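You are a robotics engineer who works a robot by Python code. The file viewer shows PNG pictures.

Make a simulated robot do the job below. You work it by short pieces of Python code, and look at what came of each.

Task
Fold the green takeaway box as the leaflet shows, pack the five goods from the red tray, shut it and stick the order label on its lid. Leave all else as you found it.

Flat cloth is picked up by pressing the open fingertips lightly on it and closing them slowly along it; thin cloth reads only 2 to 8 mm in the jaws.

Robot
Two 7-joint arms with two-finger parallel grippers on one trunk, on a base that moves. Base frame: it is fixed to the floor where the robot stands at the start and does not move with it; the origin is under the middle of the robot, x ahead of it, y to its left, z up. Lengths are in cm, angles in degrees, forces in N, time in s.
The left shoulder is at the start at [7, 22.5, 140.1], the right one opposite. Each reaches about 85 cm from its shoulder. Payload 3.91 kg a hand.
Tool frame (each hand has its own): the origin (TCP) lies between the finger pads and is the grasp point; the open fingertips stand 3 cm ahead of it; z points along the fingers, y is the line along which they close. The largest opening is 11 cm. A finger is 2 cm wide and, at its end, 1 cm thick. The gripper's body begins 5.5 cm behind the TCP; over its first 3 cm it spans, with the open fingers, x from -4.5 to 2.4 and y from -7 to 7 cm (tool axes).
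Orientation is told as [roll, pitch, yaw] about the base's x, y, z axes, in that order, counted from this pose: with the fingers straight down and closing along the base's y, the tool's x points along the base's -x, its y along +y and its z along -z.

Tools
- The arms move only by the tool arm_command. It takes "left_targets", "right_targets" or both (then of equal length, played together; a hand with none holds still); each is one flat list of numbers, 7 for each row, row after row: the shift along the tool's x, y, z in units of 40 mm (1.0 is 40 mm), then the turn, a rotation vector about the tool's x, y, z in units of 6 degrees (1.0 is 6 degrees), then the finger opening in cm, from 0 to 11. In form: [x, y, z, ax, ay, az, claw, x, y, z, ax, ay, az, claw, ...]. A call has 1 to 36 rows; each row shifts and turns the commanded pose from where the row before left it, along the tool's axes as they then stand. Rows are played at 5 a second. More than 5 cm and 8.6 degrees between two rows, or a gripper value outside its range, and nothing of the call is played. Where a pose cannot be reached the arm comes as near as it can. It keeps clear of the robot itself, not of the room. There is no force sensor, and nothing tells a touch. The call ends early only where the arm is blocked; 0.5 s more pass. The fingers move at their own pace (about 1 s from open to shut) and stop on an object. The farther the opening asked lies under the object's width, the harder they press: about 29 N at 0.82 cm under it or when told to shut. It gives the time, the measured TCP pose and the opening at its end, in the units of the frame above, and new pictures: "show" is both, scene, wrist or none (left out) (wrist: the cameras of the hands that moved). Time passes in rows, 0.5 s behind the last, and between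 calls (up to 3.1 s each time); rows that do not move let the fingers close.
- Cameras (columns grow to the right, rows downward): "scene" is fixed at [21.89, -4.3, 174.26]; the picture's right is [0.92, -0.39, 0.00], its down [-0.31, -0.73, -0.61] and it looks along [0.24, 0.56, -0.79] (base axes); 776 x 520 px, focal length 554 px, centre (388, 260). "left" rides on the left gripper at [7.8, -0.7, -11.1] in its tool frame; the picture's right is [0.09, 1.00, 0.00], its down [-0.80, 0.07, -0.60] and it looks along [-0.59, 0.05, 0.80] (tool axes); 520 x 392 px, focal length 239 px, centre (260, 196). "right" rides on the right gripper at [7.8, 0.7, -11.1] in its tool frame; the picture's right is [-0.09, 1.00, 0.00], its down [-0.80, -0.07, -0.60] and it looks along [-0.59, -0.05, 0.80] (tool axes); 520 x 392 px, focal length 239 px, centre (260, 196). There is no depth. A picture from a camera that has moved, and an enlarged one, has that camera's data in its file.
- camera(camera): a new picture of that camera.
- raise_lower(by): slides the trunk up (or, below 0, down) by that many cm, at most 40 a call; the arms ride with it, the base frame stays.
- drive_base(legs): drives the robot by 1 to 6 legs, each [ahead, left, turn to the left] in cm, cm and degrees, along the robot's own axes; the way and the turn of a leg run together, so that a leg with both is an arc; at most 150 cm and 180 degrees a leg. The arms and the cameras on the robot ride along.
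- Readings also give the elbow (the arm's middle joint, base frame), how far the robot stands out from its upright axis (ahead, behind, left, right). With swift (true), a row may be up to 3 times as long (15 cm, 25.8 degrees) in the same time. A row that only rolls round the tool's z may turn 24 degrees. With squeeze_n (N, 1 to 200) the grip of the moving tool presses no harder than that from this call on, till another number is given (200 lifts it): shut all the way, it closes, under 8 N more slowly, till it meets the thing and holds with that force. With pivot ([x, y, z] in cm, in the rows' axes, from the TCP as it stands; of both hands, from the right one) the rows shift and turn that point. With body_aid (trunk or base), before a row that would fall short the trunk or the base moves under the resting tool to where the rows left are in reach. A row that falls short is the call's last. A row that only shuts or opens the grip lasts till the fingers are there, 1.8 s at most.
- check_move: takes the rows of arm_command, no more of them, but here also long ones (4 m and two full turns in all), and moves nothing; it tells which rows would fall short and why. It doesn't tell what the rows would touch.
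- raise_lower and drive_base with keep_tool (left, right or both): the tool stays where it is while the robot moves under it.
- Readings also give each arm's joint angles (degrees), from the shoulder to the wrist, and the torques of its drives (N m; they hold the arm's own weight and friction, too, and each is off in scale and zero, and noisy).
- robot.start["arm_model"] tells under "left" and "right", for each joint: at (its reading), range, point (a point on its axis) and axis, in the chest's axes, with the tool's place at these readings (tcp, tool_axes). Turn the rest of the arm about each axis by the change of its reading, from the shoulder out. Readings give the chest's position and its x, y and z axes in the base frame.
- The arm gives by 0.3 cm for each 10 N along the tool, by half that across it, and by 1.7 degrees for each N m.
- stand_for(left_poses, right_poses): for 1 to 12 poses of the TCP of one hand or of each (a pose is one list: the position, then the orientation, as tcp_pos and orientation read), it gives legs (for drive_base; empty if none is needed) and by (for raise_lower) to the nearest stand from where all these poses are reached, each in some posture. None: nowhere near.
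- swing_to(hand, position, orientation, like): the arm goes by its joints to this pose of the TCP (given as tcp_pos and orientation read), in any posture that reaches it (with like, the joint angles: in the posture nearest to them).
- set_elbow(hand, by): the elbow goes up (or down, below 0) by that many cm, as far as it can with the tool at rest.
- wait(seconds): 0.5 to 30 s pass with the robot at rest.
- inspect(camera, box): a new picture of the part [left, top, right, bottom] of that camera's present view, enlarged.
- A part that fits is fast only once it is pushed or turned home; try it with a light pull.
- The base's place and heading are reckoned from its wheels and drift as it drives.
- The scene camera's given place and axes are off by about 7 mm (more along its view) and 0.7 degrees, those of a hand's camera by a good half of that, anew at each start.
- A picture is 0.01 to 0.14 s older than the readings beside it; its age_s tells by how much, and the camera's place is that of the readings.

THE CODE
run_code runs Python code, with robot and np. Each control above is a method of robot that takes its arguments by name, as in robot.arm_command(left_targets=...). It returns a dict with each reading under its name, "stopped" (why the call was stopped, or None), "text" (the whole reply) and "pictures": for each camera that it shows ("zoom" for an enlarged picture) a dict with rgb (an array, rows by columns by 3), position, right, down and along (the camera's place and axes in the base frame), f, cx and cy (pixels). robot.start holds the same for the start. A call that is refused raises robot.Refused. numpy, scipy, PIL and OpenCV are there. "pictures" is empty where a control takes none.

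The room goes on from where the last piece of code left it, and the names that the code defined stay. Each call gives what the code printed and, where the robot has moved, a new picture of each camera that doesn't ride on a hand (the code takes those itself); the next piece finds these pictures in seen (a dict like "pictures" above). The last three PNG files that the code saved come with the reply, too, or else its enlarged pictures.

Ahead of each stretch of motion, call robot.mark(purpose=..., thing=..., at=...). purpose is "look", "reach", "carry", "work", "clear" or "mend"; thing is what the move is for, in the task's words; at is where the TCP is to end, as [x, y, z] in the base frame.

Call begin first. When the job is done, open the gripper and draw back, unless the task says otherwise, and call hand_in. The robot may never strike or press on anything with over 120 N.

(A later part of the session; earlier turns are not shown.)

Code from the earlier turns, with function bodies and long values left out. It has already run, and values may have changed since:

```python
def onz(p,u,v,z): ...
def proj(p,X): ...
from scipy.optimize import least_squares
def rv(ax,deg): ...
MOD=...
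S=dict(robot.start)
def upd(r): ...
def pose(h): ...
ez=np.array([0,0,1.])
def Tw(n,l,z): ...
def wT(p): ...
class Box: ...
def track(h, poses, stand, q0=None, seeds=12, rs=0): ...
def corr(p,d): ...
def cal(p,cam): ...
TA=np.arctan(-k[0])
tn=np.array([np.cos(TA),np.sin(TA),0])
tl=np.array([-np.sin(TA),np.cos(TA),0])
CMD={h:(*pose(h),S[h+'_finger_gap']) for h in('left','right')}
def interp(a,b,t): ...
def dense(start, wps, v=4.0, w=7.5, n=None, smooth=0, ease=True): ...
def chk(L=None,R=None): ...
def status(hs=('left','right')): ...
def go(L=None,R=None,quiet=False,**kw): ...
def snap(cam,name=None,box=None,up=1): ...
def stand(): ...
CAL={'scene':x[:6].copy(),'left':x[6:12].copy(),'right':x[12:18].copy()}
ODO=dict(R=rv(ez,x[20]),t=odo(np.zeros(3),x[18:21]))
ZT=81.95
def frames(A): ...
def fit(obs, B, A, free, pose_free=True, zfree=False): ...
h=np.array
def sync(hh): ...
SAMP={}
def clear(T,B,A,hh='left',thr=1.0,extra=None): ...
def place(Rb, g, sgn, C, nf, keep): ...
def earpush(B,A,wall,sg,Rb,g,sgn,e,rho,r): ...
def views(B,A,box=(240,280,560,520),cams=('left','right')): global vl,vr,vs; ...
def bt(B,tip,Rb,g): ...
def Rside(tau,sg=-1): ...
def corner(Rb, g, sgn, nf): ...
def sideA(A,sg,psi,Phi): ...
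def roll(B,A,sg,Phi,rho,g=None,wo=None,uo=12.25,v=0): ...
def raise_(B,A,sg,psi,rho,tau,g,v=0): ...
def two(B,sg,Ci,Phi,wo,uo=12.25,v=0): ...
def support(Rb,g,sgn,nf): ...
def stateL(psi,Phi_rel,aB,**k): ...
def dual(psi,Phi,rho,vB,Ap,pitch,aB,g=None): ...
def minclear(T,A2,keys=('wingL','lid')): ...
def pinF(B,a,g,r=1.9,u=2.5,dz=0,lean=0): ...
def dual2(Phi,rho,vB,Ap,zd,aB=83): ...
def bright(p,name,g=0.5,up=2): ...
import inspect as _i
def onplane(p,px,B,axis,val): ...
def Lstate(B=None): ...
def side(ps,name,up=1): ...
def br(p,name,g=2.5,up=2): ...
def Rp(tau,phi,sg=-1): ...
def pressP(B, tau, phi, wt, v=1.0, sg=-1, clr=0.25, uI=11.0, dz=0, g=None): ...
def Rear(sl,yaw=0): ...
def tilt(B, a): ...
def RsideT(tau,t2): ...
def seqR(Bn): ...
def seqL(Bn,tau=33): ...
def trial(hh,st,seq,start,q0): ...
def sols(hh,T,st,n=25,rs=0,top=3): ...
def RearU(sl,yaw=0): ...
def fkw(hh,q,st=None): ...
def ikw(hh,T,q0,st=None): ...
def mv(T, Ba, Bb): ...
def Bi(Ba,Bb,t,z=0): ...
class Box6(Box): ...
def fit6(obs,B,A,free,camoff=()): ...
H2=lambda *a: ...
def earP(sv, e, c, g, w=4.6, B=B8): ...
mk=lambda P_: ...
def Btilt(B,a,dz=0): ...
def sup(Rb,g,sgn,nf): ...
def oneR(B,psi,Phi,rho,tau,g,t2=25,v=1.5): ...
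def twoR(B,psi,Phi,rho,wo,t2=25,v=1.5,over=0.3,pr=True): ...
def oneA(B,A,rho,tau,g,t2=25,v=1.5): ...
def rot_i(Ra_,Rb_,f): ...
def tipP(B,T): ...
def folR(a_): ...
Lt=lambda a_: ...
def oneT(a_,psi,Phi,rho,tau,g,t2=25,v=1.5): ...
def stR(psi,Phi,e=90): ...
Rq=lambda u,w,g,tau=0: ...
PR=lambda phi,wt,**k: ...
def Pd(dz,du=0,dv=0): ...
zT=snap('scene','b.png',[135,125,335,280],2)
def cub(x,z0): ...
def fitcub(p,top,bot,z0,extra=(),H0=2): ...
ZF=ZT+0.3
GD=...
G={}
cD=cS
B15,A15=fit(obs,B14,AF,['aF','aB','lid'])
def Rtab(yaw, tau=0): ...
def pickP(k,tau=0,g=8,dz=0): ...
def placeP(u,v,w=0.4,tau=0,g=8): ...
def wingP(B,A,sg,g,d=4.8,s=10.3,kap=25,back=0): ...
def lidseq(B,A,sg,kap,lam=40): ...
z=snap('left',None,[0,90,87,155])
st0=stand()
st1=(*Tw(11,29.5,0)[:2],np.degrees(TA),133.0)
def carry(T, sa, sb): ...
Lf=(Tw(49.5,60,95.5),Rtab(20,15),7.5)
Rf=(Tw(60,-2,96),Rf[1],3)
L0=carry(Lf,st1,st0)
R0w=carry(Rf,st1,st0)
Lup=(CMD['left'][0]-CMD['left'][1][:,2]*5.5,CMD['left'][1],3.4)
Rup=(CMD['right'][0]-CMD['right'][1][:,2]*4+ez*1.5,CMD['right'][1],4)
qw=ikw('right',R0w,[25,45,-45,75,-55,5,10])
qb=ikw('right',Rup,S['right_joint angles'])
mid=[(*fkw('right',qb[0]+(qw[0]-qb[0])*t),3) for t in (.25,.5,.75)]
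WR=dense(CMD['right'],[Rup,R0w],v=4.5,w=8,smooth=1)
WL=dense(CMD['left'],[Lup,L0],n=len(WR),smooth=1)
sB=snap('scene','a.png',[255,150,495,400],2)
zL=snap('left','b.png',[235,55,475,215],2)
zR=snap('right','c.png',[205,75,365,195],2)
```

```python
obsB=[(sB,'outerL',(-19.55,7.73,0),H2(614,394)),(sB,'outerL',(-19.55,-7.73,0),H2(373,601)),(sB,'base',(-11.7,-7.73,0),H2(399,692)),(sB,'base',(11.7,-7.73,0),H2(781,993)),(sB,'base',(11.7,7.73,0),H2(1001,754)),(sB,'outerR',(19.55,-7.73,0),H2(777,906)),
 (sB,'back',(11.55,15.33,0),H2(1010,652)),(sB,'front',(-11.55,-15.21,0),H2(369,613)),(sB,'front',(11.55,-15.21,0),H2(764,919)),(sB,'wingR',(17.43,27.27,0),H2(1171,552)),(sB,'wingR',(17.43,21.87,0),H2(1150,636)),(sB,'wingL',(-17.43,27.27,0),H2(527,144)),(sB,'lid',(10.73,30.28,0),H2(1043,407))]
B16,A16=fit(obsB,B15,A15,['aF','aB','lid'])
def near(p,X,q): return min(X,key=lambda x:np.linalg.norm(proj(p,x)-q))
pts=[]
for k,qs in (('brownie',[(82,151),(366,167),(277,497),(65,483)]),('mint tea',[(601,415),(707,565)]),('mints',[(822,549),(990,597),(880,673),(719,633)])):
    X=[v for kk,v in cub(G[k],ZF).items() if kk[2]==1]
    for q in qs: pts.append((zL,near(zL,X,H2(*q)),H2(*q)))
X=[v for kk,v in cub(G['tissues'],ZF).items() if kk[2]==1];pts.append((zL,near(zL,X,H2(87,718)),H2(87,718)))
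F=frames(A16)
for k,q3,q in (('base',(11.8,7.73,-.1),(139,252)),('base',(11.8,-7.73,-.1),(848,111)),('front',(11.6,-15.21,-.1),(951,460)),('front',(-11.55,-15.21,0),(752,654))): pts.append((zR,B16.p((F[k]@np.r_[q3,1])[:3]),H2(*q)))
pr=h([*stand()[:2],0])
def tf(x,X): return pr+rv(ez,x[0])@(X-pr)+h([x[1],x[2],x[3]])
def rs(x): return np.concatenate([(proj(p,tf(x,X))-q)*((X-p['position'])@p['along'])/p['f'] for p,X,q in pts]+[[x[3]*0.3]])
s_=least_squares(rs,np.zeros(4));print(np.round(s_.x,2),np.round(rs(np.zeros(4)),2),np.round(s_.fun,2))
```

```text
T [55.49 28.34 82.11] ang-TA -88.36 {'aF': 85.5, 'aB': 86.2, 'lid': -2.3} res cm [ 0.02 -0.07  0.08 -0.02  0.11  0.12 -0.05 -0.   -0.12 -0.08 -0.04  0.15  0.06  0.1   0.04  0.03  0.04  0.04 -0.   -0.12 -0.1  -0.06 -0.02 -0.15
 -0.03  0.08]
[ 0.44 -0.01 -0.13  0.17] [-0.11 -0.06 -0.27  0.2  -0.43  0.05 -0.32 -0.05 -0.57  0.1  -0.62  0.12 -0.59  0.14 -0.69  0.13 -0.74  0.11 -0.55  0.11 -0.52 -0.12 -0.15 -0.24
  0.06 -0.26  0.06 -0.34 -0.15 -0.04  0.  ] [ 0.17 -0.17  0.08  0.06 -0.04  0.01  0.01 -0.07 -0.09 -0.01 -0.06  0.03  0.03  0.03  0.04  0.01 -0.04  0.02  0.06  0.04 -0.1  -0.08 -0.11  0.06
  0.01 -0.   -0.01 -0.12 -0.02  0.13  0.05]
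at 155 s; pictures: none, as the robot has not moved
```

```python
xo=s_.x.copy();xo[3]=0;Q=rv(ez,xo[0]);t_=tf(xo,np.zeros(3))
ODO['t']=Q@ODO['t']+t_;ODO['R']=Q@ODO['R']
def mvpic(p):
    q=dict(p);q['position']=Q@p['position']+t_
    for k in('right','down','along'): q[k]=Q@p[k]
    return q
zT=mvpic(zT);cD=mvpic(cD);sB=mvpic(sB);B16=Box(Q@B16.c+t_,B16.ang+xo[0]);print(wT(B16.c),B16.ang-np.degrees(TA))
LO={'brownie':([(82,151),(366,167),(277,497),(65,483)],[(85,103)]),'mint tea':([(601,415),(707,565)],[(582,372)]),'mints':([(822,549),(990,597),(880,673),(719,633)],[(805,517),(709,599)]),'tissues':([(87,718)],[(87,571)])}
for k in G:
    x0,_=fitcub(zT,*GD[k],ZF);C=cub(x0,ZF);ob=[]
    for p_,(t1,b1) in ((zT,GD[k]),(zL,LO.get(k,([],[])))):
        for lv,qs in ((1,t1),(0,b1)):
            for q in qs: ob.append((p_,min([kk for kk in C if kk[2]==lv],key=lambda kk:np.linalg.norm(proj(p_,C[kk])-H2(*q))),H2(*q)))
    def rs(x):
        C=cub(x[:6],x[6]);return np.concatenate([(proj(p_,C[kk])-q)*((C[kk]-p_['position'])@p_['along'])/p_['f'] for p_,kk,q in ob]+[[(x[6]-ZF-0.15)*0.05]])
    r_=least_squares(rs,np.r_[x0,ZF]);print(k,np.round(r_.x,2),round(np.abs(r_.fun).max(),2));G[k]=r_.x
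for q in ((180,0),(1040,560),(600,270)): print('rim',wT(onz(zL,*H2(*q),ZT+1.6)))
```

```text
[55.44 28.57 82.11] -87.92230592297389
flapjack [ 65.3   82.09 -81.11  11.01   3.71   1.42  82.53] 0.1
mints [ 51.48  84.87 -82.11   5.98   3.71   1.21  82.53] 0.09
mint tea [53.17 75.13 68.59  6.95  5.53  1.63 82.03] 0.09
brownie [51.71 63.19 21.1   8.38  5.42  1.83 82.3 ] 0.12
tissues [ 65.41  61.22 -65.92  10.02   5.14   1.71  82.32] 0.15
rim [46.   59.74 83.55]
rim [47.81 87.57 83.55]
rim [46.63 70.22 83.55]
at 155 s; pictures: none, as the robot has not moved
```

```python
ZF=82.3
for k in G: G[k]=fitcub(zT,*GD[k],ZF)[0];print(k,np.round(G[k],2))
byaw=B16.ang-np.degrees(TA)+180
def samp_good(x,z0):
    C=cub(x,z0);o=C[(-1,-1,0)];a_=C[(1,-1,0)]-o;b_=C[(-1,1,0)]-o;c_=C[(-1,-1,1)]-o
    return np.array([o+a_*i+b_*j+c_*k for i in np.linspace(0,1,13) for j in np.linspace(0,1,9) for k in (0,.5,1)])
def boxpts(B,A):
    F=frames(A);return np.vstack([((F[k][:3,:3]@Pp.T).T+F[k][:3,3])@B.R.T+B.c for k,Pp in SAMP.items() if k!='base'])
from scipy.spatial import cKDTree
def gripP(k,tau,across=0,low=0.3):
    x=G[k];yaw=x[2]%180-90*across;R_=Rtab(yaw,tau);tip=Tw(x[0],x[1],ZF+low+0.9*np.sin(np.radians(abs(tau))));return (tip-3*R_[:,2],R_,x[3] if across else x[4]),yaw
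def plan(k,tau,u,v,w0,across=0,op=1.9,rel=0.7,low=0.3):
    T,yaw=gripP(k,tau,across,low);wd=T[2];x=G[k];Q=rv(ez,byaw-90*across-yaw);c0=Tw(x[0],x[1],ZF);c1=B16.p([u,v,w0+0.08])
    P=(c1+Q@(T[0]-c0),Q@T[1],0);up=lambda T_,dz,g,d=0:(T_[0]+ez*dz+d,T_[1],g)
    zc=B16.c[2]+9.6-ZF;top=up(P,ZF+zc-c1[2],0)
    m=interp(up(T,zc,0),top,1.0);f=float(np.clip((wT(T[0])[1]-47)/(wT(T[0])[1]-wT(P[0])[1]),0,1));gate=interp(up(T,zc+0.8,0),up(top,0.8,0),f)
    gate=(Tw(min(wT(gate[0])[0],55.5),47,gate[0][2]),gate[1],0)
    l1=interp(up(T,0,0),gate,0.2);l1=(l1[0]*h([1,1,0])+ez*(T[0][2]+zc*0.75),l1[1],0)
    Wc=dense(up(T,0,0),[up(T,3.0,0),l1,gate,up(top,0.8,0),up(P,4.5,0)],v=4.2,w=7.5,smooth=2)
    Wc+=[up(P,2.3,0),up(P,0.7,0),P]
    return dict(k=k,T=T,P=P,wd=wd,op=wd+op,rel=wd+rel,Wc=Wc,gate=gate,top=top,loc=(samp_good(x,ZF)-T[0])@T[1])
def vet(pl,others):
    tr=cKDTree(boxpts(B16,A16));ex={k:v for k,v in others.items()}
    for w in pl['Wc']:
        X=w[0]+pl['loc']@w[1].T;d=tr.query(X)[0].min();cl=clear((w[0],w[1],pl['wd']),B16,A16,'left',0.8,extra=ex)
        do=min([cKDTree(v).query(X)[0].min() for v in ex.values()] or [9])
        if d<1.5 or cl or do<0.8: print(np.round(wT(w[0]),1),round(d,1),round(do,1),{k:v for k,v in cl.items() if not k.startswith('table')})
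    print('open at pick',clear((*pl['T'][:2],pl['op']),B16,A16,'left',1.0,extra=ex));print('open at place',clear((*pl['P'][:2],pl['rel']),B16,A16,'left',0.8,extra=ex))
OTH={k:samp_good(G[k],ZF) for k in G}
pl=plan('brownie',12,-5.0,2.1,0.14);oth={k:v for k,v in OTH.items() if k!='brownie'};vet(pl,oth)
T=pl['T'];Wr=dense(CMD['left'],[(T[0]+ez*4.5,T[1],pl['op']),(T[0],T[1],pl['op'])],v=3,smooth=1)
print(len(Wr),len(pl['Wc']));chk(Wr+pl['Wc'])
```

```text
flapjack [ 65.42  82.33 -81.1   11.04   3.71   1.42]
mints [ 51.59  85.12 -81.97   6.     3.76   1.17]
mint tea [53.06 74.85 68.8   6.93  5.5   1.59]
brownie [51.66 63.2  20.29  8.44  5.36  1.76]
tissues [ 65.4   61.19 -65.64   9.97   5.12   1.71]
[57.4 33.  90.3] 1.8 18.6 {'lid/rail': 0.8}
[57.4 33.  88.1] 1.8 18.4 {'lid/rail': 0.6}
[57.4 33.  86.5] 1.8 18.4 {'lid/rail': 0.4}
[57.4 33.  85.8] 1.8 18.4 {'base/tip+': 0.4, 'base/tip-': 0.4, 'lid/rail': 0.3}
open at pick {'table/tip+': 0.6, 'table/tip-': 0.6}
open at place {'base/tip+': 0.4, 'base/tip-': 0.4, 'lid/rail': 0.3, 'table/tip+': 0.7, 'table/tip-': 0.7}
5 16
check 21 rows: every row is in reach
at 155 s; pictures: scene
```

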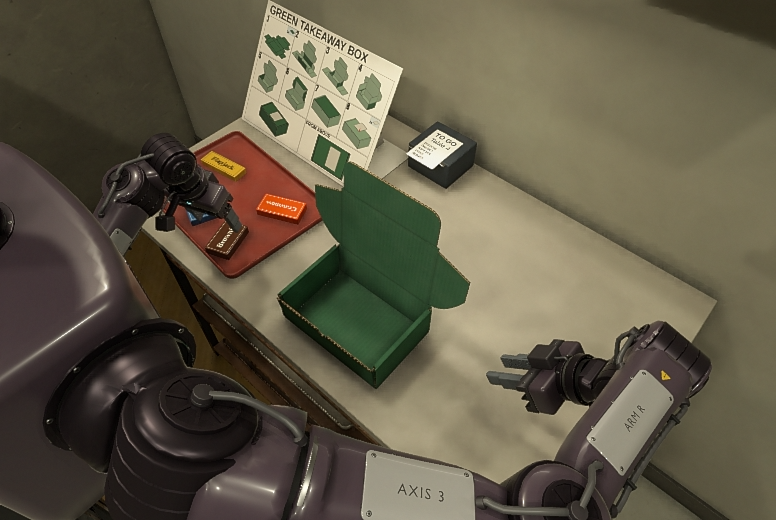

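```python
pl=plan('brownie',12,-5.2,1.75,0.14);vet(pl,oth)
def grip(pl,Wr):
    robot.mark(purpose='reach',thing=pl['k']+' on the red tray',at=pl['T'][0].tolist())
    if not go(Wr,quiet=True): return False
    go([(*pl['T'][:2],0)],squeeze_n=12);g=S['left_finger_gap'];print('width',round(pl['wd'],2),'gap',g);return abs(g-pl['wd'])<0.6
def put(pl):
    robot.mark(purpose='carry',thing=pl['k']+' into the green box',at=pl['P'][0].tolist())
    return go(pl['Wc'])
if grip(pl,Wr):
    put(pl);a=snap('left','a.png',None,2);cS=snap('scene','c.png',[255,200,495,400],2)
```

```text
[57.  33.2 86.5] 1.6 18.3 {'lid/rail': 0.7}
[57.  33.2 85.8] 1.6 18.3 {'base/tip+': 0.4, 'base/tip-': 0.4, 'lid/rail': 0.7}
open at pick {'table/tip+': 0.6, 'table/tip-': 0.6}
open at place {'base/tip+': 0.4, 'base/tip-': 0.4, 'lid/rail': 0.7, 'table/tip+': 0.7, 'table/tip-': 0.7}
t 158.7
left T [50.9  62.98 85.66] err(tool) [0.18 0.06 0.03] 0.3 gap 5.47 q [-14.  -2.  20. 108. -22. -82.  22.] tau [3.55, 4.3, 0.73, 6.41, 0.1, 0.06, 0.01]
width 5.36 gap 5.47
t 162.3
left T [57.02 33.31 85.73] err(tool) [-0.09  0.    0.04] 0.3 gap 5.47 q [  17.    0.  -41.   80.   11. -100.  120.] tau [8.02, -6.37, 2.87, 6.34, 0.14, -0.09, -0.07]
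at 162 s; pictures: scene, a.png, c.png
```

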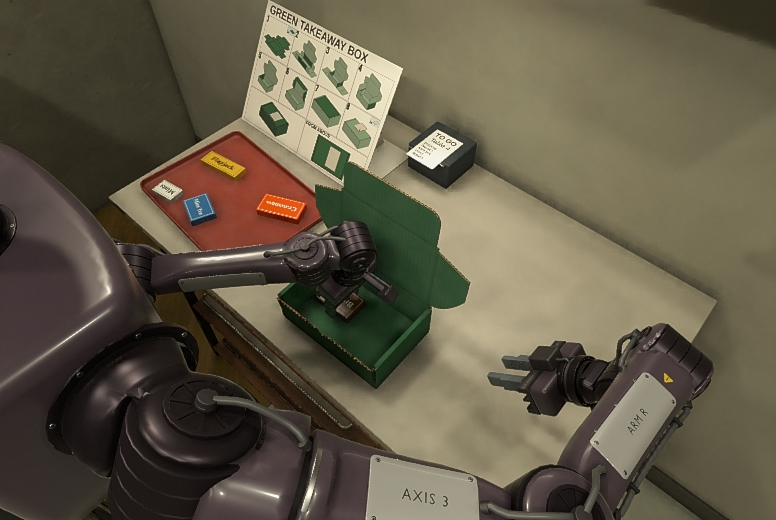

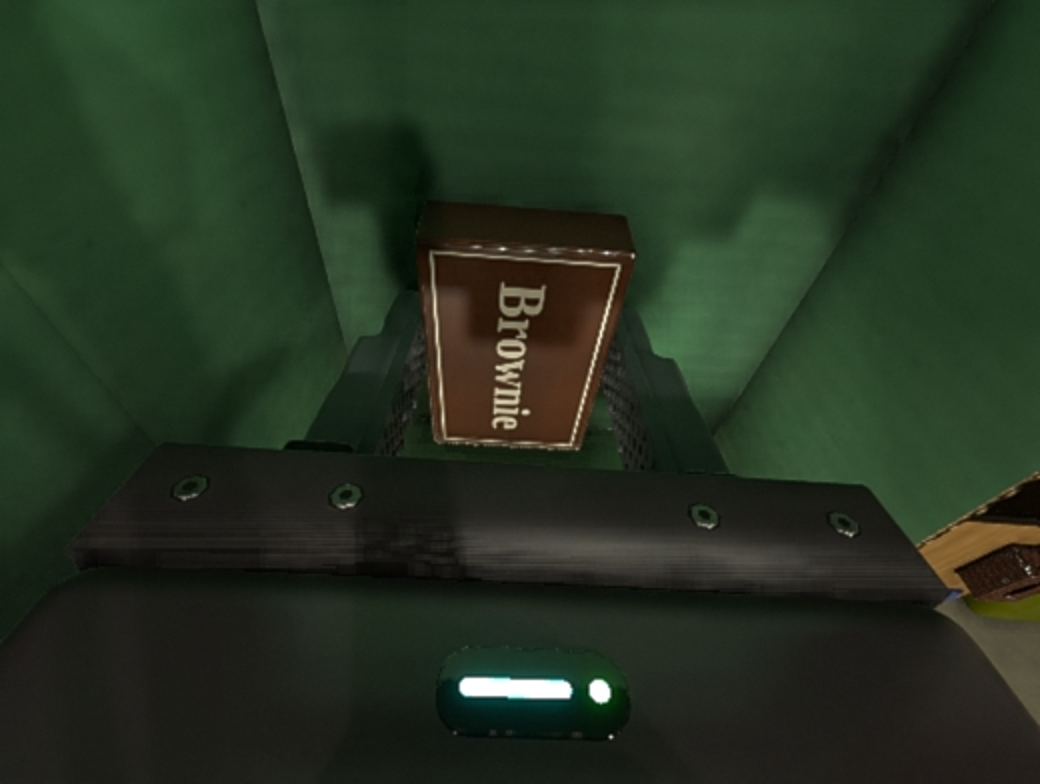

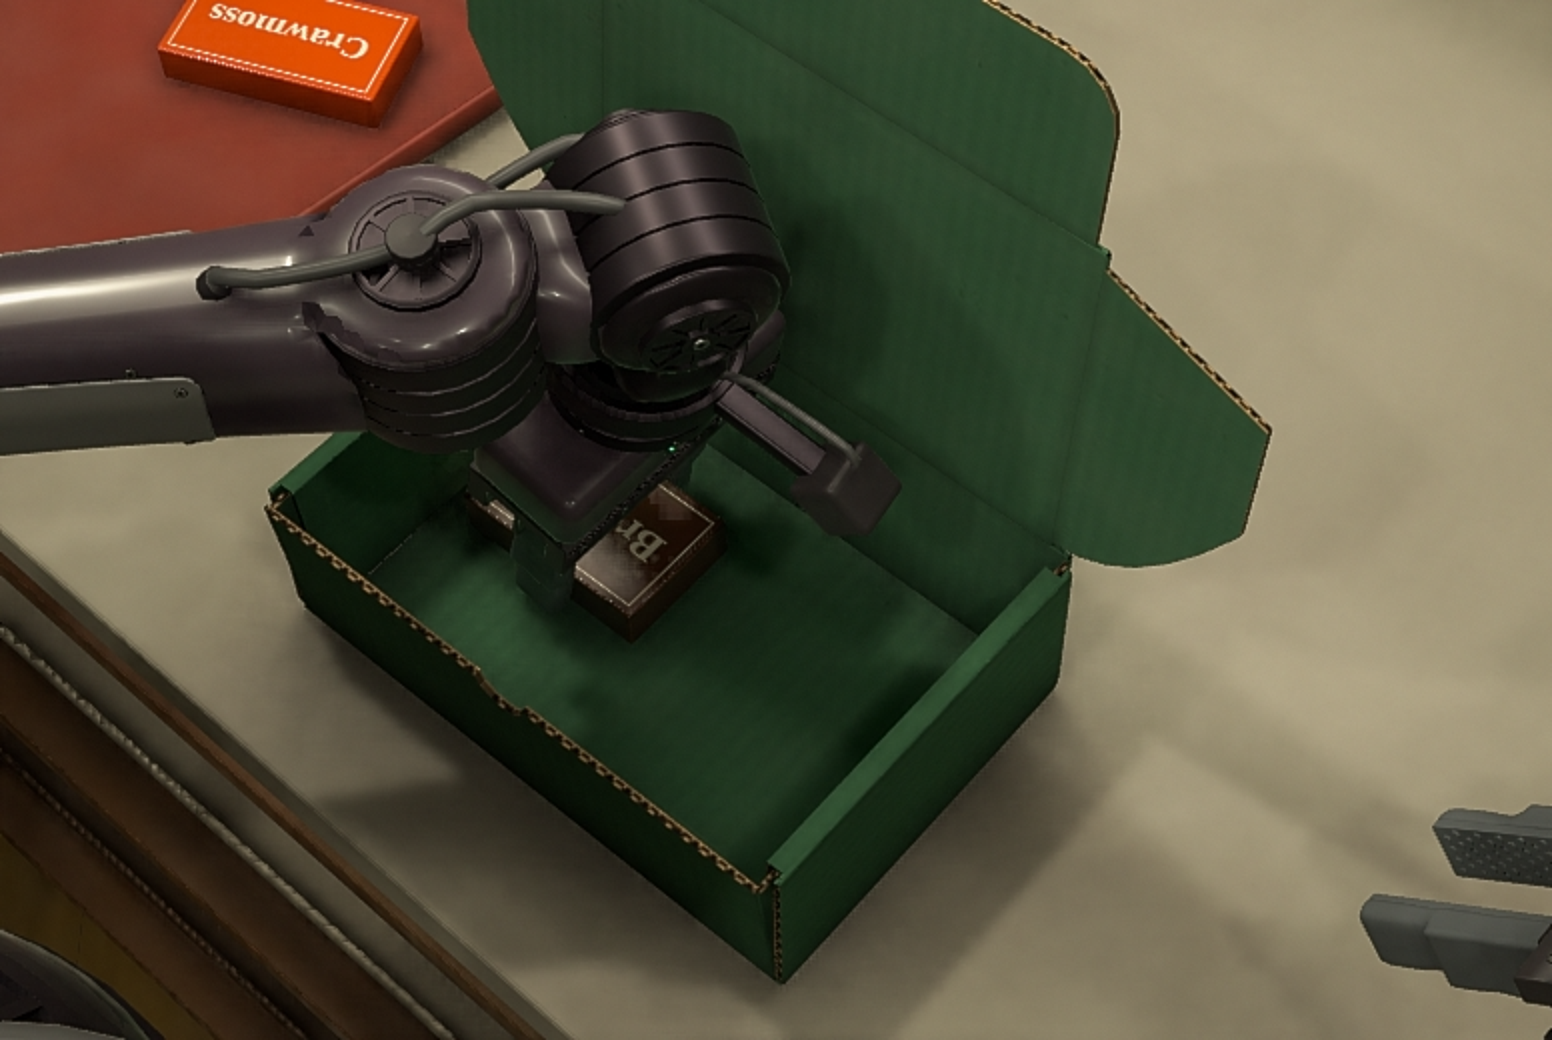

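```python
import inspect as _i
s0=snap('scene','s0.png',up=2)
l0=snap('left');br(l0,'l0.png',1.5,2)
```

```text
at 162 s; pictures: s0.png, l0.png
```

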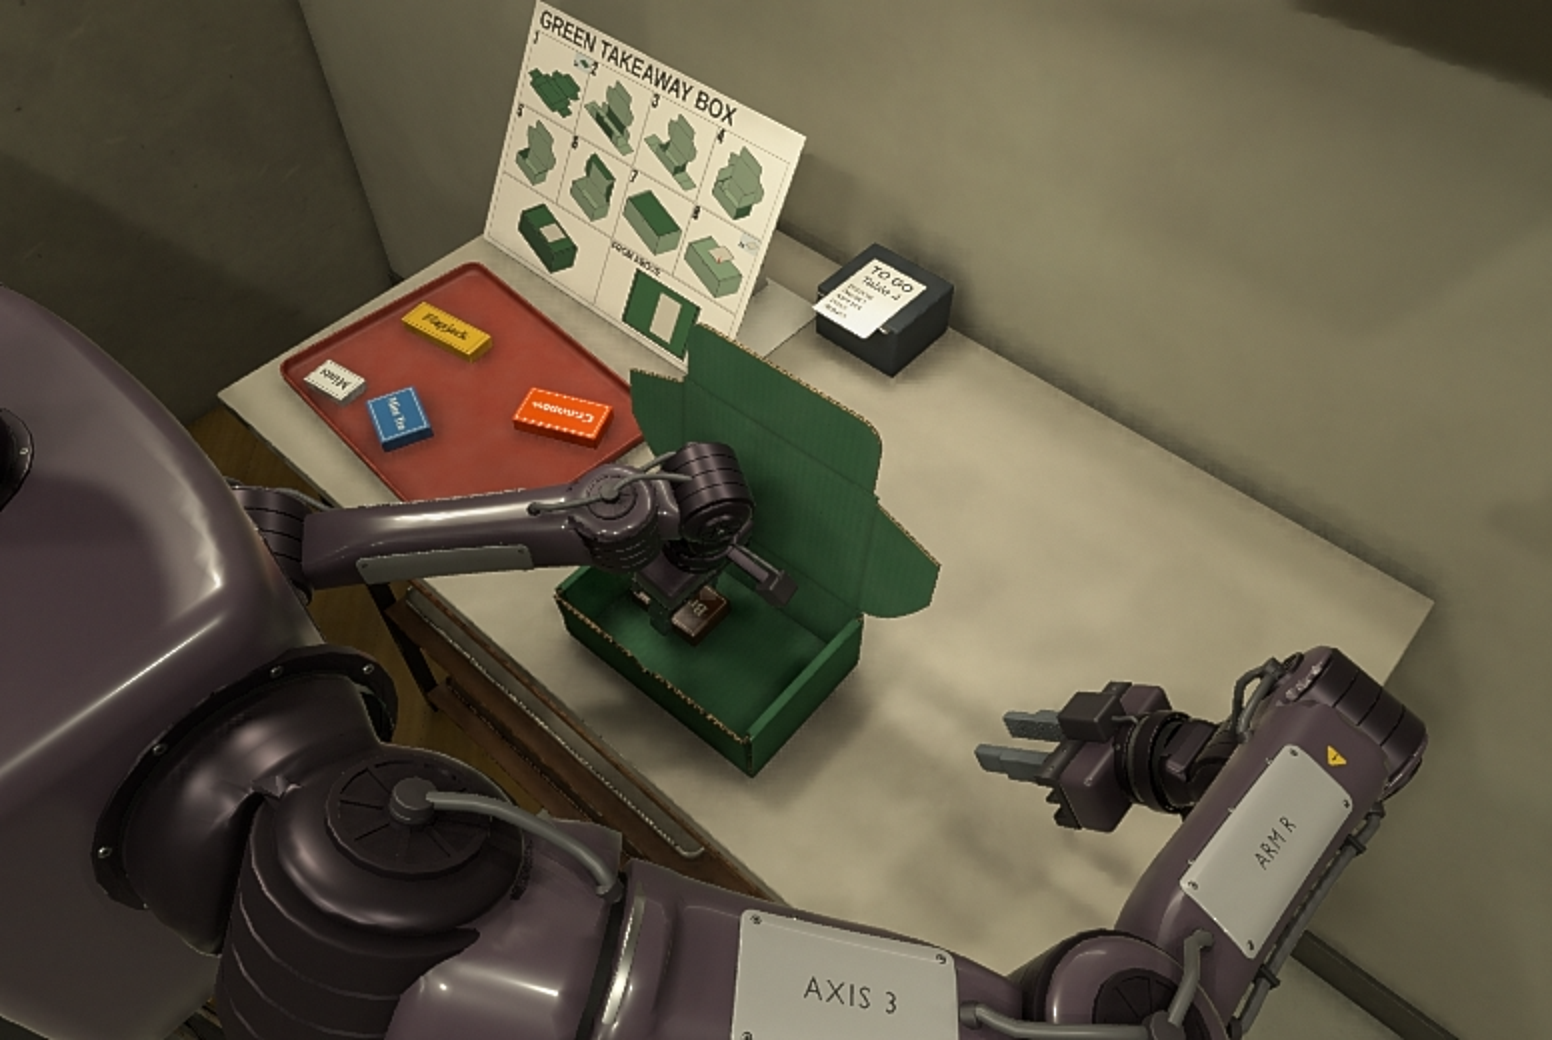

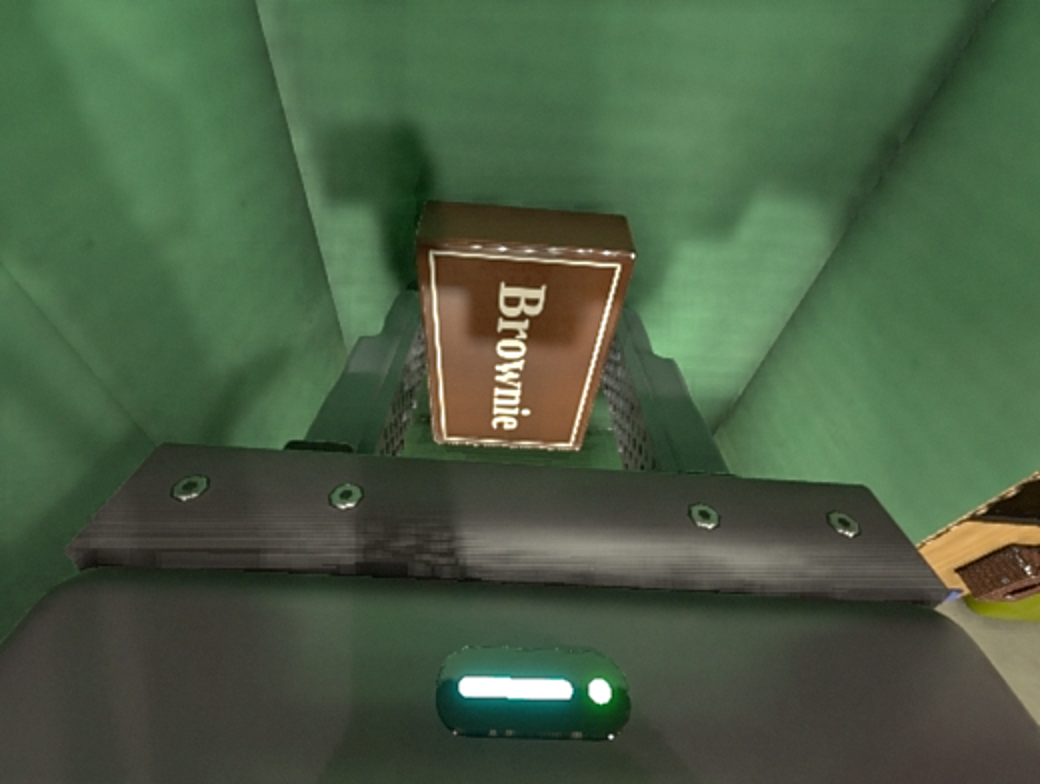

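```python
zl=snap('scene','zl.png',box=[235,85,405,200])
zt=snap('scene','zt.png',box=[130,120,340,260])
pl0=pl
for tau in (0,8,12,20):
    p2=plan('mint tea',tau,5.6,1.75,0.0)
    print('tau',tau,'pick',np.round(wT(p2['T'][0]),1),'yaw',np.round(p2['T'][1][:,0]@np.c_[tn,tl,ez],2))
    b=track('left',[w[:2] for w in [pl0['top'],p2['gate'],(p2['T'][0]+ez*6,p2['T'][1]),p2['T']]+p2['Wc']],stand(),q0=S['left_joint angles'])
    print(b[1],b[2],np.round(b[3][[3,-1]]))
```

```text
tau 0 pick [53.1 74.8 85.6] yaw [-0.36 -0.93  0.  ]
1.309886741798336 3.0 [[  6.   3.  35.  87.  -9. -95.  43.]
 [ 18. -15. -39.  67.  29. -90. 104.]]
tau 8 pick [52.9 74.5 85.7] yaw [-0.36 -0.92 -0.14]
1.309886741798336 3.0 [[ -0.   6.  27.  93.  -6. -89.  48.]
 [ 24. -15. -46.  61.  25. -94. 113.]]
tau 12 pick [52.8 74.3 85.7] yaw [-0.35 -0.91 -0.21]
1.8623155903232131 3.0 [[ -4.   8.  22.  95.   1. -86.  46.]
 [ 26. -16. -49.  57.  25. -96. 116.]]
tau 20 pick [52.7 73.9 85.7] yaw [-0.34 -0.88 -0.34]
3.877514977982429 3.0 [[ -9.  14.  12.  98.   9. -81.  51.]
 [ 31. -19. -54.  47.  24. -98. 120.]]
at 162 s; pictures: zl.png, zt.png
```

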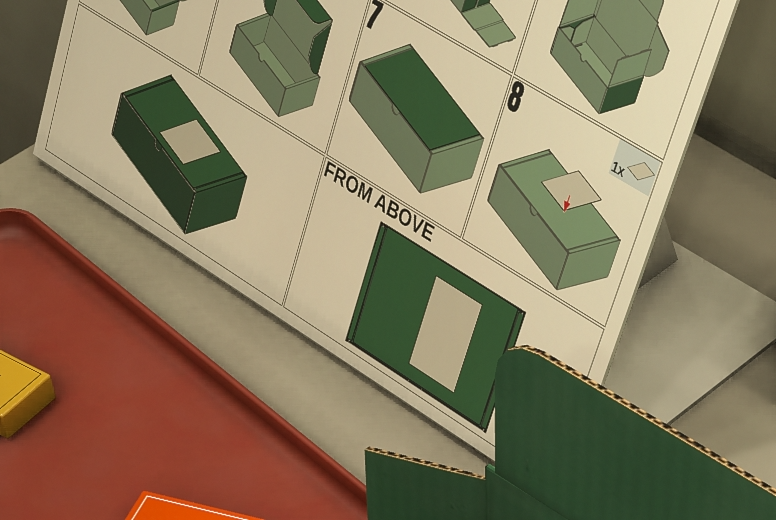

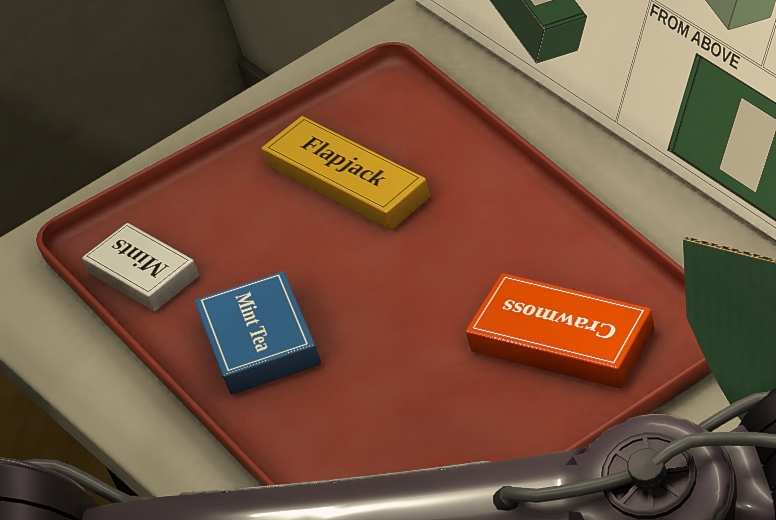

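```python
print(MOD['left']['rng'].T)
def reachW(pa,pb,gate_n=55.0,hi=11.2):
    # from the last placing, up out of the box, over the left wall, down to the next good
    P=pa['P'];T=pb['T'];up=lambda T_,dz,g:(T_[0]+ez*dz,T_[1],g)
    ztop=B16.c[2]+hi+3.0
    a=up(P,0,pa['rel']);t1=up(P,4.0,pa['rel']);t2=up(P,ztop-P[0][2],pa['rel']);t4=up(T,7.5,pb['op'])
    f=float(np.clip((47-wT(P[0])[1])/(wT(T[0])[1]-wT(P[0])[1]),0,1));g=interp(t2,t4,f);g=(Tw(min(wT(g[0])[0],gate_n),47,ztop),g[1],g[2])
    W=[a]+dense(a,[t1,t2,g,t4,up(T,3.0,pb['op'])],v=4.3,w=7.8,smooth=2)+[up(T,1.0,pb['op']),up(T,0,pb['op'])]
    return W
def vetR(W,others):
    for w in W:
        cl=clear(w,B16,A16,'left',0.7,extra=others);cl={k:v for k,v in cl.items() if not k.startswith('table') and not k.startswith('floor') and not k.startswith('base')}
        if cl: print(np.round(wT(w[0]),1),round(w[2],1),cl)
def inbox(p_): return p_['P'][0]+p_['loc']@p_['P'][1].T
INB={'brownie_in':inbox(pl0)}
pl0['rel']=6.2
p2=plan('mint tea',0,5.6,1.75,0.0)
Wr=reachW(pl0,p2,hi=10.0)
oth={k:v for k,v in OTH.items() if k not in('brownie','mint tea')}
print(len(Wr),len(p2['Wc']));vetR(Wr,oth);print('--');vet(p2,{**oth,**INB})
chk(Wr);chk(Wr+p2['Wc'])
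```

```text
[[ -66.  -23. -147.    2.  -84. -115. -172.]
 [ 170.  147.  147.  144.   84.  115.  172.]]
17 19
[57.  33.2 85.8] 6.2 {'lid/rail': 0.7}
--
[57.4 23.  86.2] 1.9 3.1 {'lid/rail': 0.8}
[57.4 23.  85.5] 1.9 3.1 {'base/tip+': 0.2, 'base/tip-': 0.2, 'lid/rail': 0.7}
open at pick {'table/tip+': 0.6, 'table/tip-': 0.6}
open at place {'base/tip+': 0.2, 'base/tip-': 0.2, 'lid/rail': 0.7, 'table/tip+': 0.5, 'table/tip-': 0.5}
check 17 rows: every row is in reach
check 36 rows: left hand would fall short: row 32, 34, 36 (row 32: the arm would meet the robot's body; short by 3.7 cm and 1.0 degrees; the last pose is in reach with the trunk moved by -10.0 cm; with body_aid the robot looks for a place from which the rows are in reach)
at 162 s; pictures: scene
```

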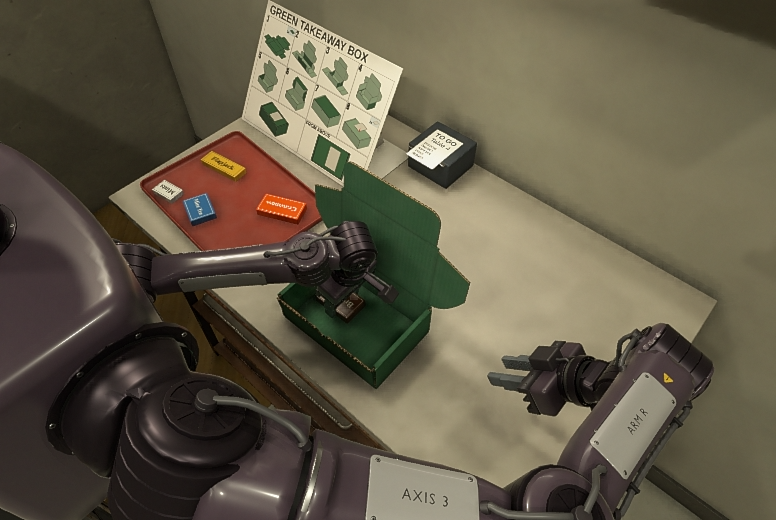

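```python
for tau,u in ((0,3.5),(-10,4.0),(-10,5.5),(-16,5.5)):
    p2=plan('mint tea',tau,u,1.6,0.0);Wr=reachW(pl0,p2,hi=10.0)
    print(tau,u);chk(Wr+p2['Wc'])
```

```text
0 3.5
check 35 rows: left hand would fall short: row 31, 33, 34, 35 (row 31: the arm would meet the robot's body; short by 1.2 cm and 0.0 degrees; the last pose is in reach with the trunk moved by 5.0 cm; with body_aid the robot looks for a place from which the rows are in reach)
-10 4.0
check 35 rows: left hand would fall short: row 30, 32, 33, 34, 35 (row 30: the arm would meet the robot's body; short by 3.0 cm and 1.0 degrees; another posture of the arm reaches the last pose; with body_aid the robot looks for a place from which the rows are in reach)
-10 5.5
check 36 rows: left hand would fall short: row 30, 32, 33, 34, 35, 36 (row 30: the arm would meet the robot's body; short by 0.7 cm and 0.0 degrees; another posture of the arm reaches the last pose; with body_aid the robot looks for a place from which the rows are in reach)
-16 5.5
check 36 rows: left hand would fall short: row 12, 13, 29, 31, 32, 33, 34, 35, 36 (row 12: joint 6 at its end (1 is at the shoulder); short by 2.1 cm and 2.0 degrees; another posture of the arm reaches the last pose; with body_aid the robot looks for a place from which the rows are in reach)
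at 162 s; pictures: scene
```

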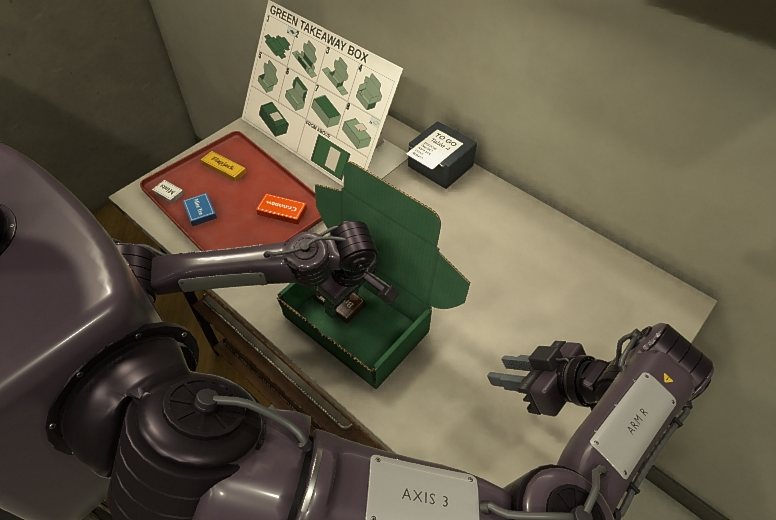

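```python
for tau,u,ac in ((6,3.4,0),(12,3.4,0),(12,5.0,0),(0,5.0,1),(10,5.0,1),(-8,5.0,1)):
    p2=plan('mint tea',tau,u,1.6,0.0,across=ac);Wr=reachW(pl0,p2,hi=10.0)
    print(tau,u,ac,len(Wr),len(p2['Wc']));chk(Wr+p2['Wc'])
print(S['left_elbow'] if 'left_elbow' in S else [k for k in S])
```

```text
6 3.4 0 17 18
check 35 rows: left hand would fall short: row 32, 33, 34, 35 (row 32: the arm would meet the robot's body; short by 2.3 cm and 0.0 degrees; the last pose is in reach with the trunk moved by 5.0 cm; with body_aid the robot looks for a place from which the rows are in reach)
12 3.4 0 17 18
check 35 rows: left hand would fall short: row 31, 34 (row 31: the arm would meet the robot's body; short by 2.5 cm and 1.0 degrees; the last pose is in reach with the trunk moved by -10.0 cm; with body_aid the robot looks for a place from which the rows are in reach)
12 5.0 0 17 19
check 36 rows: left hand would fall short: row 31, 32, 33, 34, 35 (row 31: the arm would meet the robot's body; short by 1.0 cm and 0.0 degrees; the last pose is in reach with the trunk moved by -10.0 cm; with body_aid the robot looks for a place from which the rows are in reach)
0 5.0 1 21 19
check 40 rows: left hand would fall short: row 12, 13, 14, 15, 16, 17, 18, 19, 20, 21, 22, 23, 24, 25, 26, 27, 28, 29, 30, 31, 32, 33, 34, 35, 36 (row 12: the arm would meet the robot's body; short by 2.8 cm and 8.0 degrees; another posture of the arm reaches the last pose; with body_aid the robot looks for a place from which the rows are in reach)
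10 5.0 1 21 19
check 40 rows: left hand would fall short: row 12, 13, 14, 15, 16, 17, 18, 19, 20, 21, 22, 23, 24, 25, 26, 27, 28 (row 12: the arm would meet the robot's body; short by 1.5 cm and 4.0 degrees; another posture of the arm reaches the last pose; with body_aid the robot looks for a place from which the rows are in reach)
-8 5.0 1 21 18
check 39 rows: left hand would fall short: row 11, 12, 13, 14, 15, 16, 17, 18, 19, 20, 21, 22, 23, 24, 25, 26, 27, 28, 29, 30, 31, 32, 33, 34, 35, 36 (row 11: the arm would meet the robot's body; short by 1.3 cm and 4.0 degrees; another posture of the arm reaches the last pose; with body_aid the robot looks for a place from which the rows are in reach)
[4.91, 58.2, 104.35]
at 162 s; pictures: scene
```

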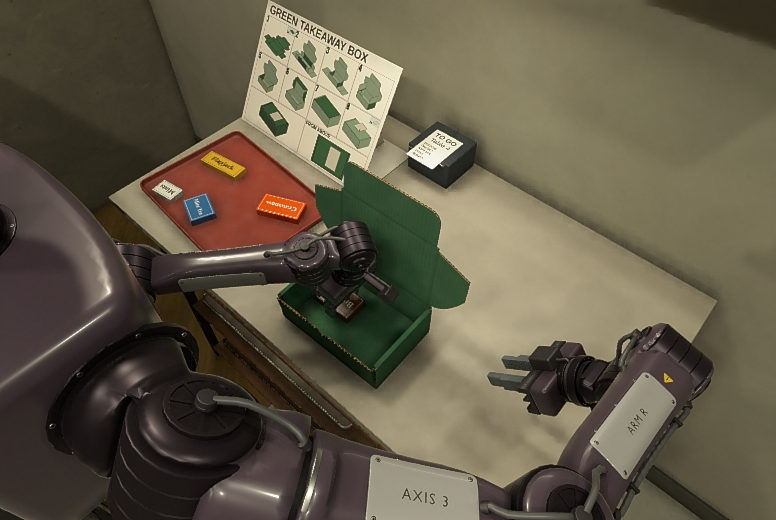

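```python
print(np.round(wT(h(S['left_elbow'])),1),S['left_joint angles'],S['chest position'])
for tau,u in ((0,5.0),(12,5.0),(0,3.4),(12,3.4)):
    p2=plan('mint tea',tau,u,1.6,0.0)
    print(tau,u,sols('left',p2['P'],stand(),n=40,top=6))
```

```text
[ 28.   51.3 104.4] [16.6, 0.5, -40.9, 80.1, 11.1, -100.2, 119.5] [-1.3, 31.51, 132.95]
0 5.0 [(10, [17, -12, -33, 70, -6, -91, 133]), (10, [63, -4, -92, 54, -74, -21, -123]), (8, [18, -14, -39, 68, 31, -91, 102])]
12 5.0 [(9, [25, -13, -45, 61, 6, -97, 131]), (5, [27, -17, -51, 55, 42, -96, 101]), (3, [64, -20, -96, 32, -81, -22, -125])]
0 3.4 [(12, [16, -11, -31, 73, -12, -92, 137]), (10, [64, -1, -93, 58, -73, -20, -122]), (10, [16, -12, -38, 71, 30, -92, 102])]
12 3.4 [(11, [23, -11, -42, 64, -5, -97, 139]), (7, [26, -15, -52, 57, 47, -97, 96]), (5, [69, -16, -106, 41, -79, -12, -118])]
at 162 s; pictures: none, as the robot has not moved
```

```python
dn=lambda W,d:[(w[0]-ez*d,w[1],w[2]) for w in W]
for tau in (8,12,16):
    p2=plan('flapjack',tau,-3.6,-3.75,0.0);Wr=reachW(pl0,p2,hi=10.0)
    print('flap',tau,len(Wr),len(p2['Wc']));chk(Wr+p2['Wc'])
p2=plan('flapjack',12,-3.6,-3.75,0.0);Wr=reachW(pl0,p2,hi=10.0)
oth={k:v for k,v in OTH.items() if k not in('brownie','flapjack')}
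vetR(Wr,oth);print('--');vet(p2,{**oth,**INB})
for d in (6,11):
  for k,tau,u,v,ac in (('mint tea',0,4.6,1.6,0),('mint tea',10,4.6,1.6,0),('mints',0,5.5,-3.7,0),('mints',10,5.5,-3.7,0),('mints',10,4.6,1.0,1)):
    p3=plan(k,tau,u,v,0.0,across=ac);W=reachW(pl0,p3,hi=10.0)
    print(d,k,tau,ac,end=' ');chk(W[:6]+dn(W[6:]+p3['Wc'],d))
```

```text
flap 8 19 19
check 38 rows: left hand would fall short: row 30 (row 30: joint 6 at its end (1 is at the shoulder); short by 3.0 cm and 0.0 degrees; another posture of the arm reaches the last pose; with body_aid the robot looks for a place from which the rows are in reach)
flap 12 19 19
check 38 rows: left hand would fall short: row 28, 29, 30, 31 (row 28: joint 6 at its end (1 is at the shoulder); short by 1.0 cm and 0.0 degrees; another posture of the arm reaches the last pose; with body_aid the robot looks for a place from which the rows are in reach)
flap 16 19 19
check 38 rows: left hand would fall short: row 28, 29, 30, 31, 32 (row 28: joint 6 at its end (1 is at the shoulder); short by 4.8 cm and 1.0 degrees; another posture of the arm reaches the last pose; with body_aid the robot looks for a place from which the rows are in reach)
[57.  33.2 85.8] 6.2 {'lid/rail': 0.7}
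--
[51.6 31.4 87.9] 1.9 1.0 {'front/fin+': 0.8, 'brownie_in/tip-': 0.6}
[51.6 31.4 86.3] 1.9 1.0 {'front/fin+': 0.7, 'brownie_in/tip-': -0.2}
[51.6 31.4 85.6] 1.9 1.0 {'base/tip+': 0.2, 'base/tip-': 0.2, 'front/fin+': 0.6, 'brownie_in/tip-': -0.2, 'brownie_in/fin-': 0.5}
open at pick {'table/tip+': 0.6, 'table/tip-': 0.6}
open at place {'base/tip+': 0.2, 'base/tip-': 0.2, 'front/tip+': 0.6, 'front/fin+': 0.3, 'brownie_in/tip-': -0.5, 'brownie_in/fin-': 0.5, 'table/tip+': 0.5, 'table/tip-': 0.5}
6 mint tea 0 0 check 35 rows: left hand would fall short: row 30, 31, 32, 33, 34, 35 (row 30: the arm would meet the robot's body; short by 0.6 cm and 0.0 degrees; another posture of the arm reaches the last pose; with body_aid the robot looks for a place from which the rows are in reach)
6 mint tea 10 0 check 35 rows: left hand would fall short: row 31, 32, 33, 34, 35 (row 31: the arm would meet the robot's body; short by 3.8 cm and 1.0 degrees; the last pose is in reach with the trunk moved by -15.0 cm; with body_aid the robot looks for a place from which the rows are in reach)
6 mints 0 0 check 40 rows: left hand would fall short: row 32, 33, 34, 35, 36 (row 32: the arm would meet the robot's body; short by 1.0 cm and 0.0 degrees; another posture of the arm reaches the last pose; with body_aid the robot looks for a place from which the rows are in reach)
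6 mints 10 0 check 40 rows: left hand would fall short: row 32, 33, 34, 35, 36 (row 32: the arm would meet the robot's body; short by 1.6 cm and 0.0 degrees; the last pose is in reach with the trunk moved by -15.0 cm; with body_aid the robot looks for a place from which the rows are in reach)
6 mints 10 1 check 40 rows: every row is in reach
11 mint tea 0 0 check 35 rows: left hand would fall short: row 30, 31 (row 30: the arm would meet the robot's body; short by 1.5 cm and 1.0 degrees; another posture of the arm reaches the last pose; with body_aid the robot looks for a place from which the rows are in reach)
11 mint tea 10 0 check 35 rows: left hand would fall short: row 30, 31, 32, 33, 34, 35 (row 30: the arm would meet the robot's body; short by 1.0 cm and 0.0 degrees; the last pose is in reach with the trunk moved by -20.0 cm; with body_aid the robot looks for a place from which the rows are in reach)
11 mints 0 0 check 40 rows: left hand would fall short: row 32 (row 32: the arm would meet the robot's body; short by 1.9 cm and 0.0 degrees; another posture of the arm reaches the last pose; with body_aid the robot looks for a place from which the rows are in reach)
11 mints 10 0 check 40 rows: left hand would fall short: row 32, 33, 34, 35, 36 (row 32: the arm would meet the robot's body; short by 2.6 cm and 0.0 degrees; the last pose is in reach with the trunk moved by -20.0 cm; with body_aid the robot looks for a place from which the rows are in reach)
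11 mints 10 1 check 40 rows: every row is in reach
at 162 s; pictures: scene
```

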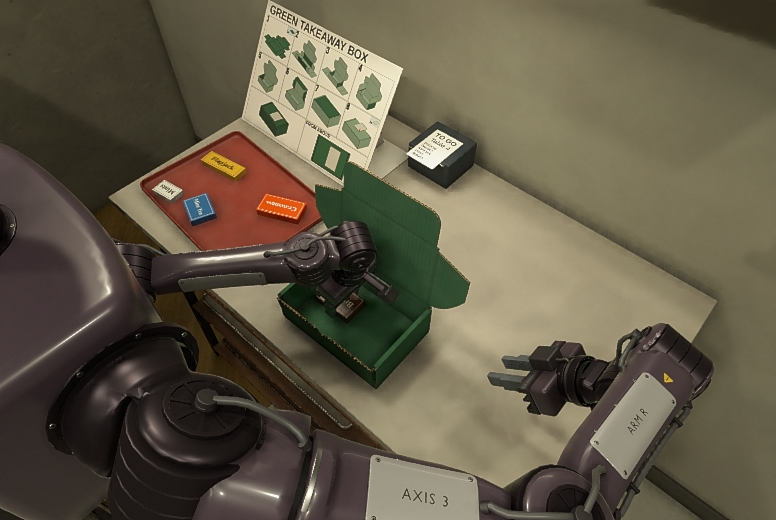

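```python
def plan(k,tau,u,v,w0,across=0,op=1.9,rel=0.7,low=0.3,pyaw=None,dl=0,flip=0):
    T,yaw=gripP(k,tau,across,low)
    if flip: 
        yaw+=flip;R_=Rtab(yaw,tau);tip=T[0]+3*T[1][:,2];T=(tip-3*R_[:,2],R_,T[2])
    wd=T[2];x=G[k];py=byaw-90*across if pyaw is None else pyaw
    Q=rv(ez,py-yaw);c0=Tw(x[0],x[1],ZF);c1=B16.p([u,v,w0+0.08])
    P=(c1+Q@(T[0]-c0),Q@T[1],0);up=lambda T_,dz,g,d=0:(T_[0]+ez*dz+d,T_[1],g)
    zc=B16.c[2]+9.6+0.06*abs(dl)-ZF;top=up(P,ZF+zc-c1[2],0)
    f=float(np.clip((wT(T[0])[1]-47)/(wT(T[0])[1]-wT(P[0])[1]),0,1));gate=interp(up(T,zc+0.8,0),up(top,0.8,0),f)
    gate=(Tw(min(wT(gate[0])[0],55.0),47,gate[0][2]),gate[1]@rv([0,1,0],dl),0)
    l1=interp(up(T,0,0),gate,0.2);l1=(l1[0]*h([1,1,0])+ez*(T[0][2]+zc*0.75),l1[1],0)
    t2=(top[0]+ez*0.8,top[1]@rv([0,1,0],dl),0);t3=(P[0]+ez*4.5,P[1]@rv([0,1,0],dl*0.4),0)
    Wc=dense(up(T,0,0),[up(T,3.0,0),l1,gate,t2,t3],v=4.2,w=7.5,smooth=2)
    Wc+=[up(P,2.3,0),up(P,0.7,0),P]
    return dict(k=k,T=T,P=P,wd=wd,op=wd+op,rel=wd+rel,Wc=Wc,gate=gate,top=top,loc=(samp_good(x,ZF)-T[0])@T[1],dl=dl)
for tau,dl,u in ((6,5,0.6),(9,8,0.6),(3,0,0.6)):
    p2=plan('flapjack',tau,u,-3.8,0.0,dl=dl);Wr=reachW(pl0,p2,hi=10.0)
    print('flap',tau,len(Wr),len(p2['Wc']),end=' ');chk(Wr+p2['Wc'])
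for tau,py in ((0,byaw-90),(8,byaw-90),(0,byaw-65)):
    p2=plan('mint tea',tau,4.6,2.4,0.0,pyaw=py);Wr=reachW(pl0,p2,hi=10.0)
    print('tea',tau,len(Wr),len(p2['Wc']),end=' ');chk(Wr+p2['Wc'])
for tau,py in ((8,byaw-90),(12,byaw-90)):
    p2=plan('flapjack',tau,3.5,0.5,0.0,pyaw=py,dl=8);Wr=reachW(pl0,p2,hi=10.0)
    print('flap along v',tau,len(Wr),len(p2['Wc']),end=' ');chk(Wr+p2['Wc'])
```

```text
flap 6 19 20 check 39 rows: every row is in reach
flap 9 19 20 check 39 rows: every row is in reach
flap 3 19 20 check 39 rows: every row is in reach
tea 0 17 18 check 35 rows: left hand would fall short: row 30, 31, 32, 33, 34 (row 30: the arm would meet the robot's body; short by 1.9 cm and 3.0 degrees; another posture of the arm reaches the last pose; with body_aid the robot looks for a place from which the rows are in reach)
tea 8 17 18 check 35 rows: every row is in reach
tea 0 17 18 check 35 rows: left hand would fall short: row 30, 31, 32, 33, 34, 35 (row 30: the arm would meet the robot's body; short by 0.9 cm and 1.0 degrees; another posture of the arm reaches the last pose; with body_aid the robot looks for a place from which the rows are in reach)
flap along v 8 19 20 check 39 rows: every row is in reach
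flap along v 12 19 20 check 39 rows: every row is in reach
at 162 s; pictures: scene
```

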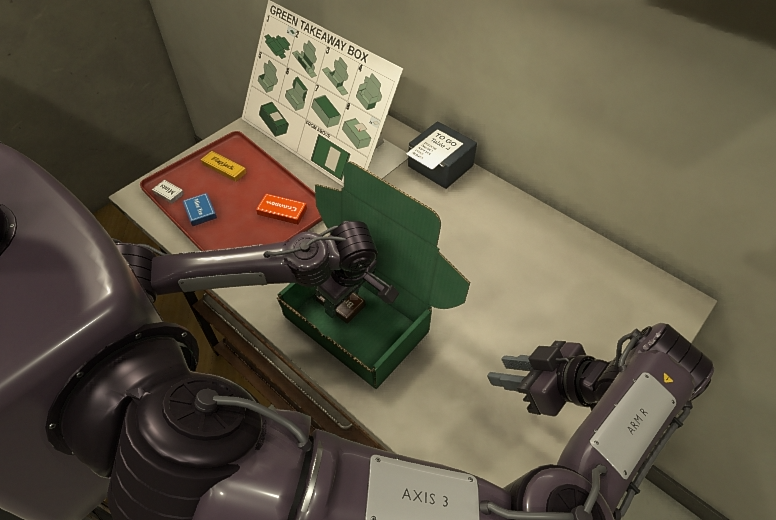

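```python
pf=plan('flapjack',6,0.7,-3.7,0.0,dl=5,rel=0.6);Wr=reachW(pl0,pf,hi=10.0)
oth={k:v for k,v in OTH.items() if k not in('brownie','flapjack')}
vetR(Wr,oth);print('--');vet(pf,{**oth,**INB})
def fetch(pa,pb,Wr):
    robot.mark(purpose='clear',thing=pa['k']+' in the green box',at=pa['P'][0].tolist())
    go(Wr[:1],quiet=True);print('released gap',S['left_finger_gap'])
    robot.mark(purpose='reach',thing=pb['k']+' on the red tray',at=pb['T'][0].tolist())
    if not go(Wr[1:]): return False
    return True
if chk(Wr+pf['Wc']) and fetch(pl0,pf,Wr):
    l1=snap('left');br(l1,'l1.png',1.2,2)
    C=cub(G['flapjack'],ZF);print({k:np.round(proj(l1,v[None])[0]*2) for k,v in C.items() if k[2]==1})
```

```text
[57.  33.2 85.8] 6.2 {'lid/rail': 0.7}
--
[51.8 27.4 86.3] 2.1 0.9 {'front/fin+': 0.7, 'brownie_in/tip-': 0.6}
[51.8 27.4 85.6] 2.1 0.9 {'base/tip+': 0.2, 'base/tip-': 0.2, 'front/fin+': 0.7, 'brownie_in/tip-': 0.6}
open at pick {'table/tip+': 0.6, 'table/tip-': 0.6}
open at place {'base/tip+': 0.2, 'base/tip-': 0.2, 'front/tip+': 0.7, 'front/fin+': 0.4, 'brownie_in/tip-': 0.6, 'table/tip+': 0.5, 'table/tip-': 0.5}
check 39 rows: every row is in reach
released gap 6.14
t 167.9
left T [65.39 82.14 85.84] err(tool) [-0.14  0.06 -0.15] 0.3 gap 5.67 q [ 32.  20.  20.  48.   4. -83.  68.] tau [11.3, 10.6, 0.92, 5.83, 0.11, 0.03, 0.0]
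{(-1, -1, 1): array([555., 461.]), (-1, 1, 1): array([461., 455.]), (1, -1, 1): array([619., 169.]), (1, 1, 1): array([465., 154.])}
at 168 s; pictures: scene, l1.png
```

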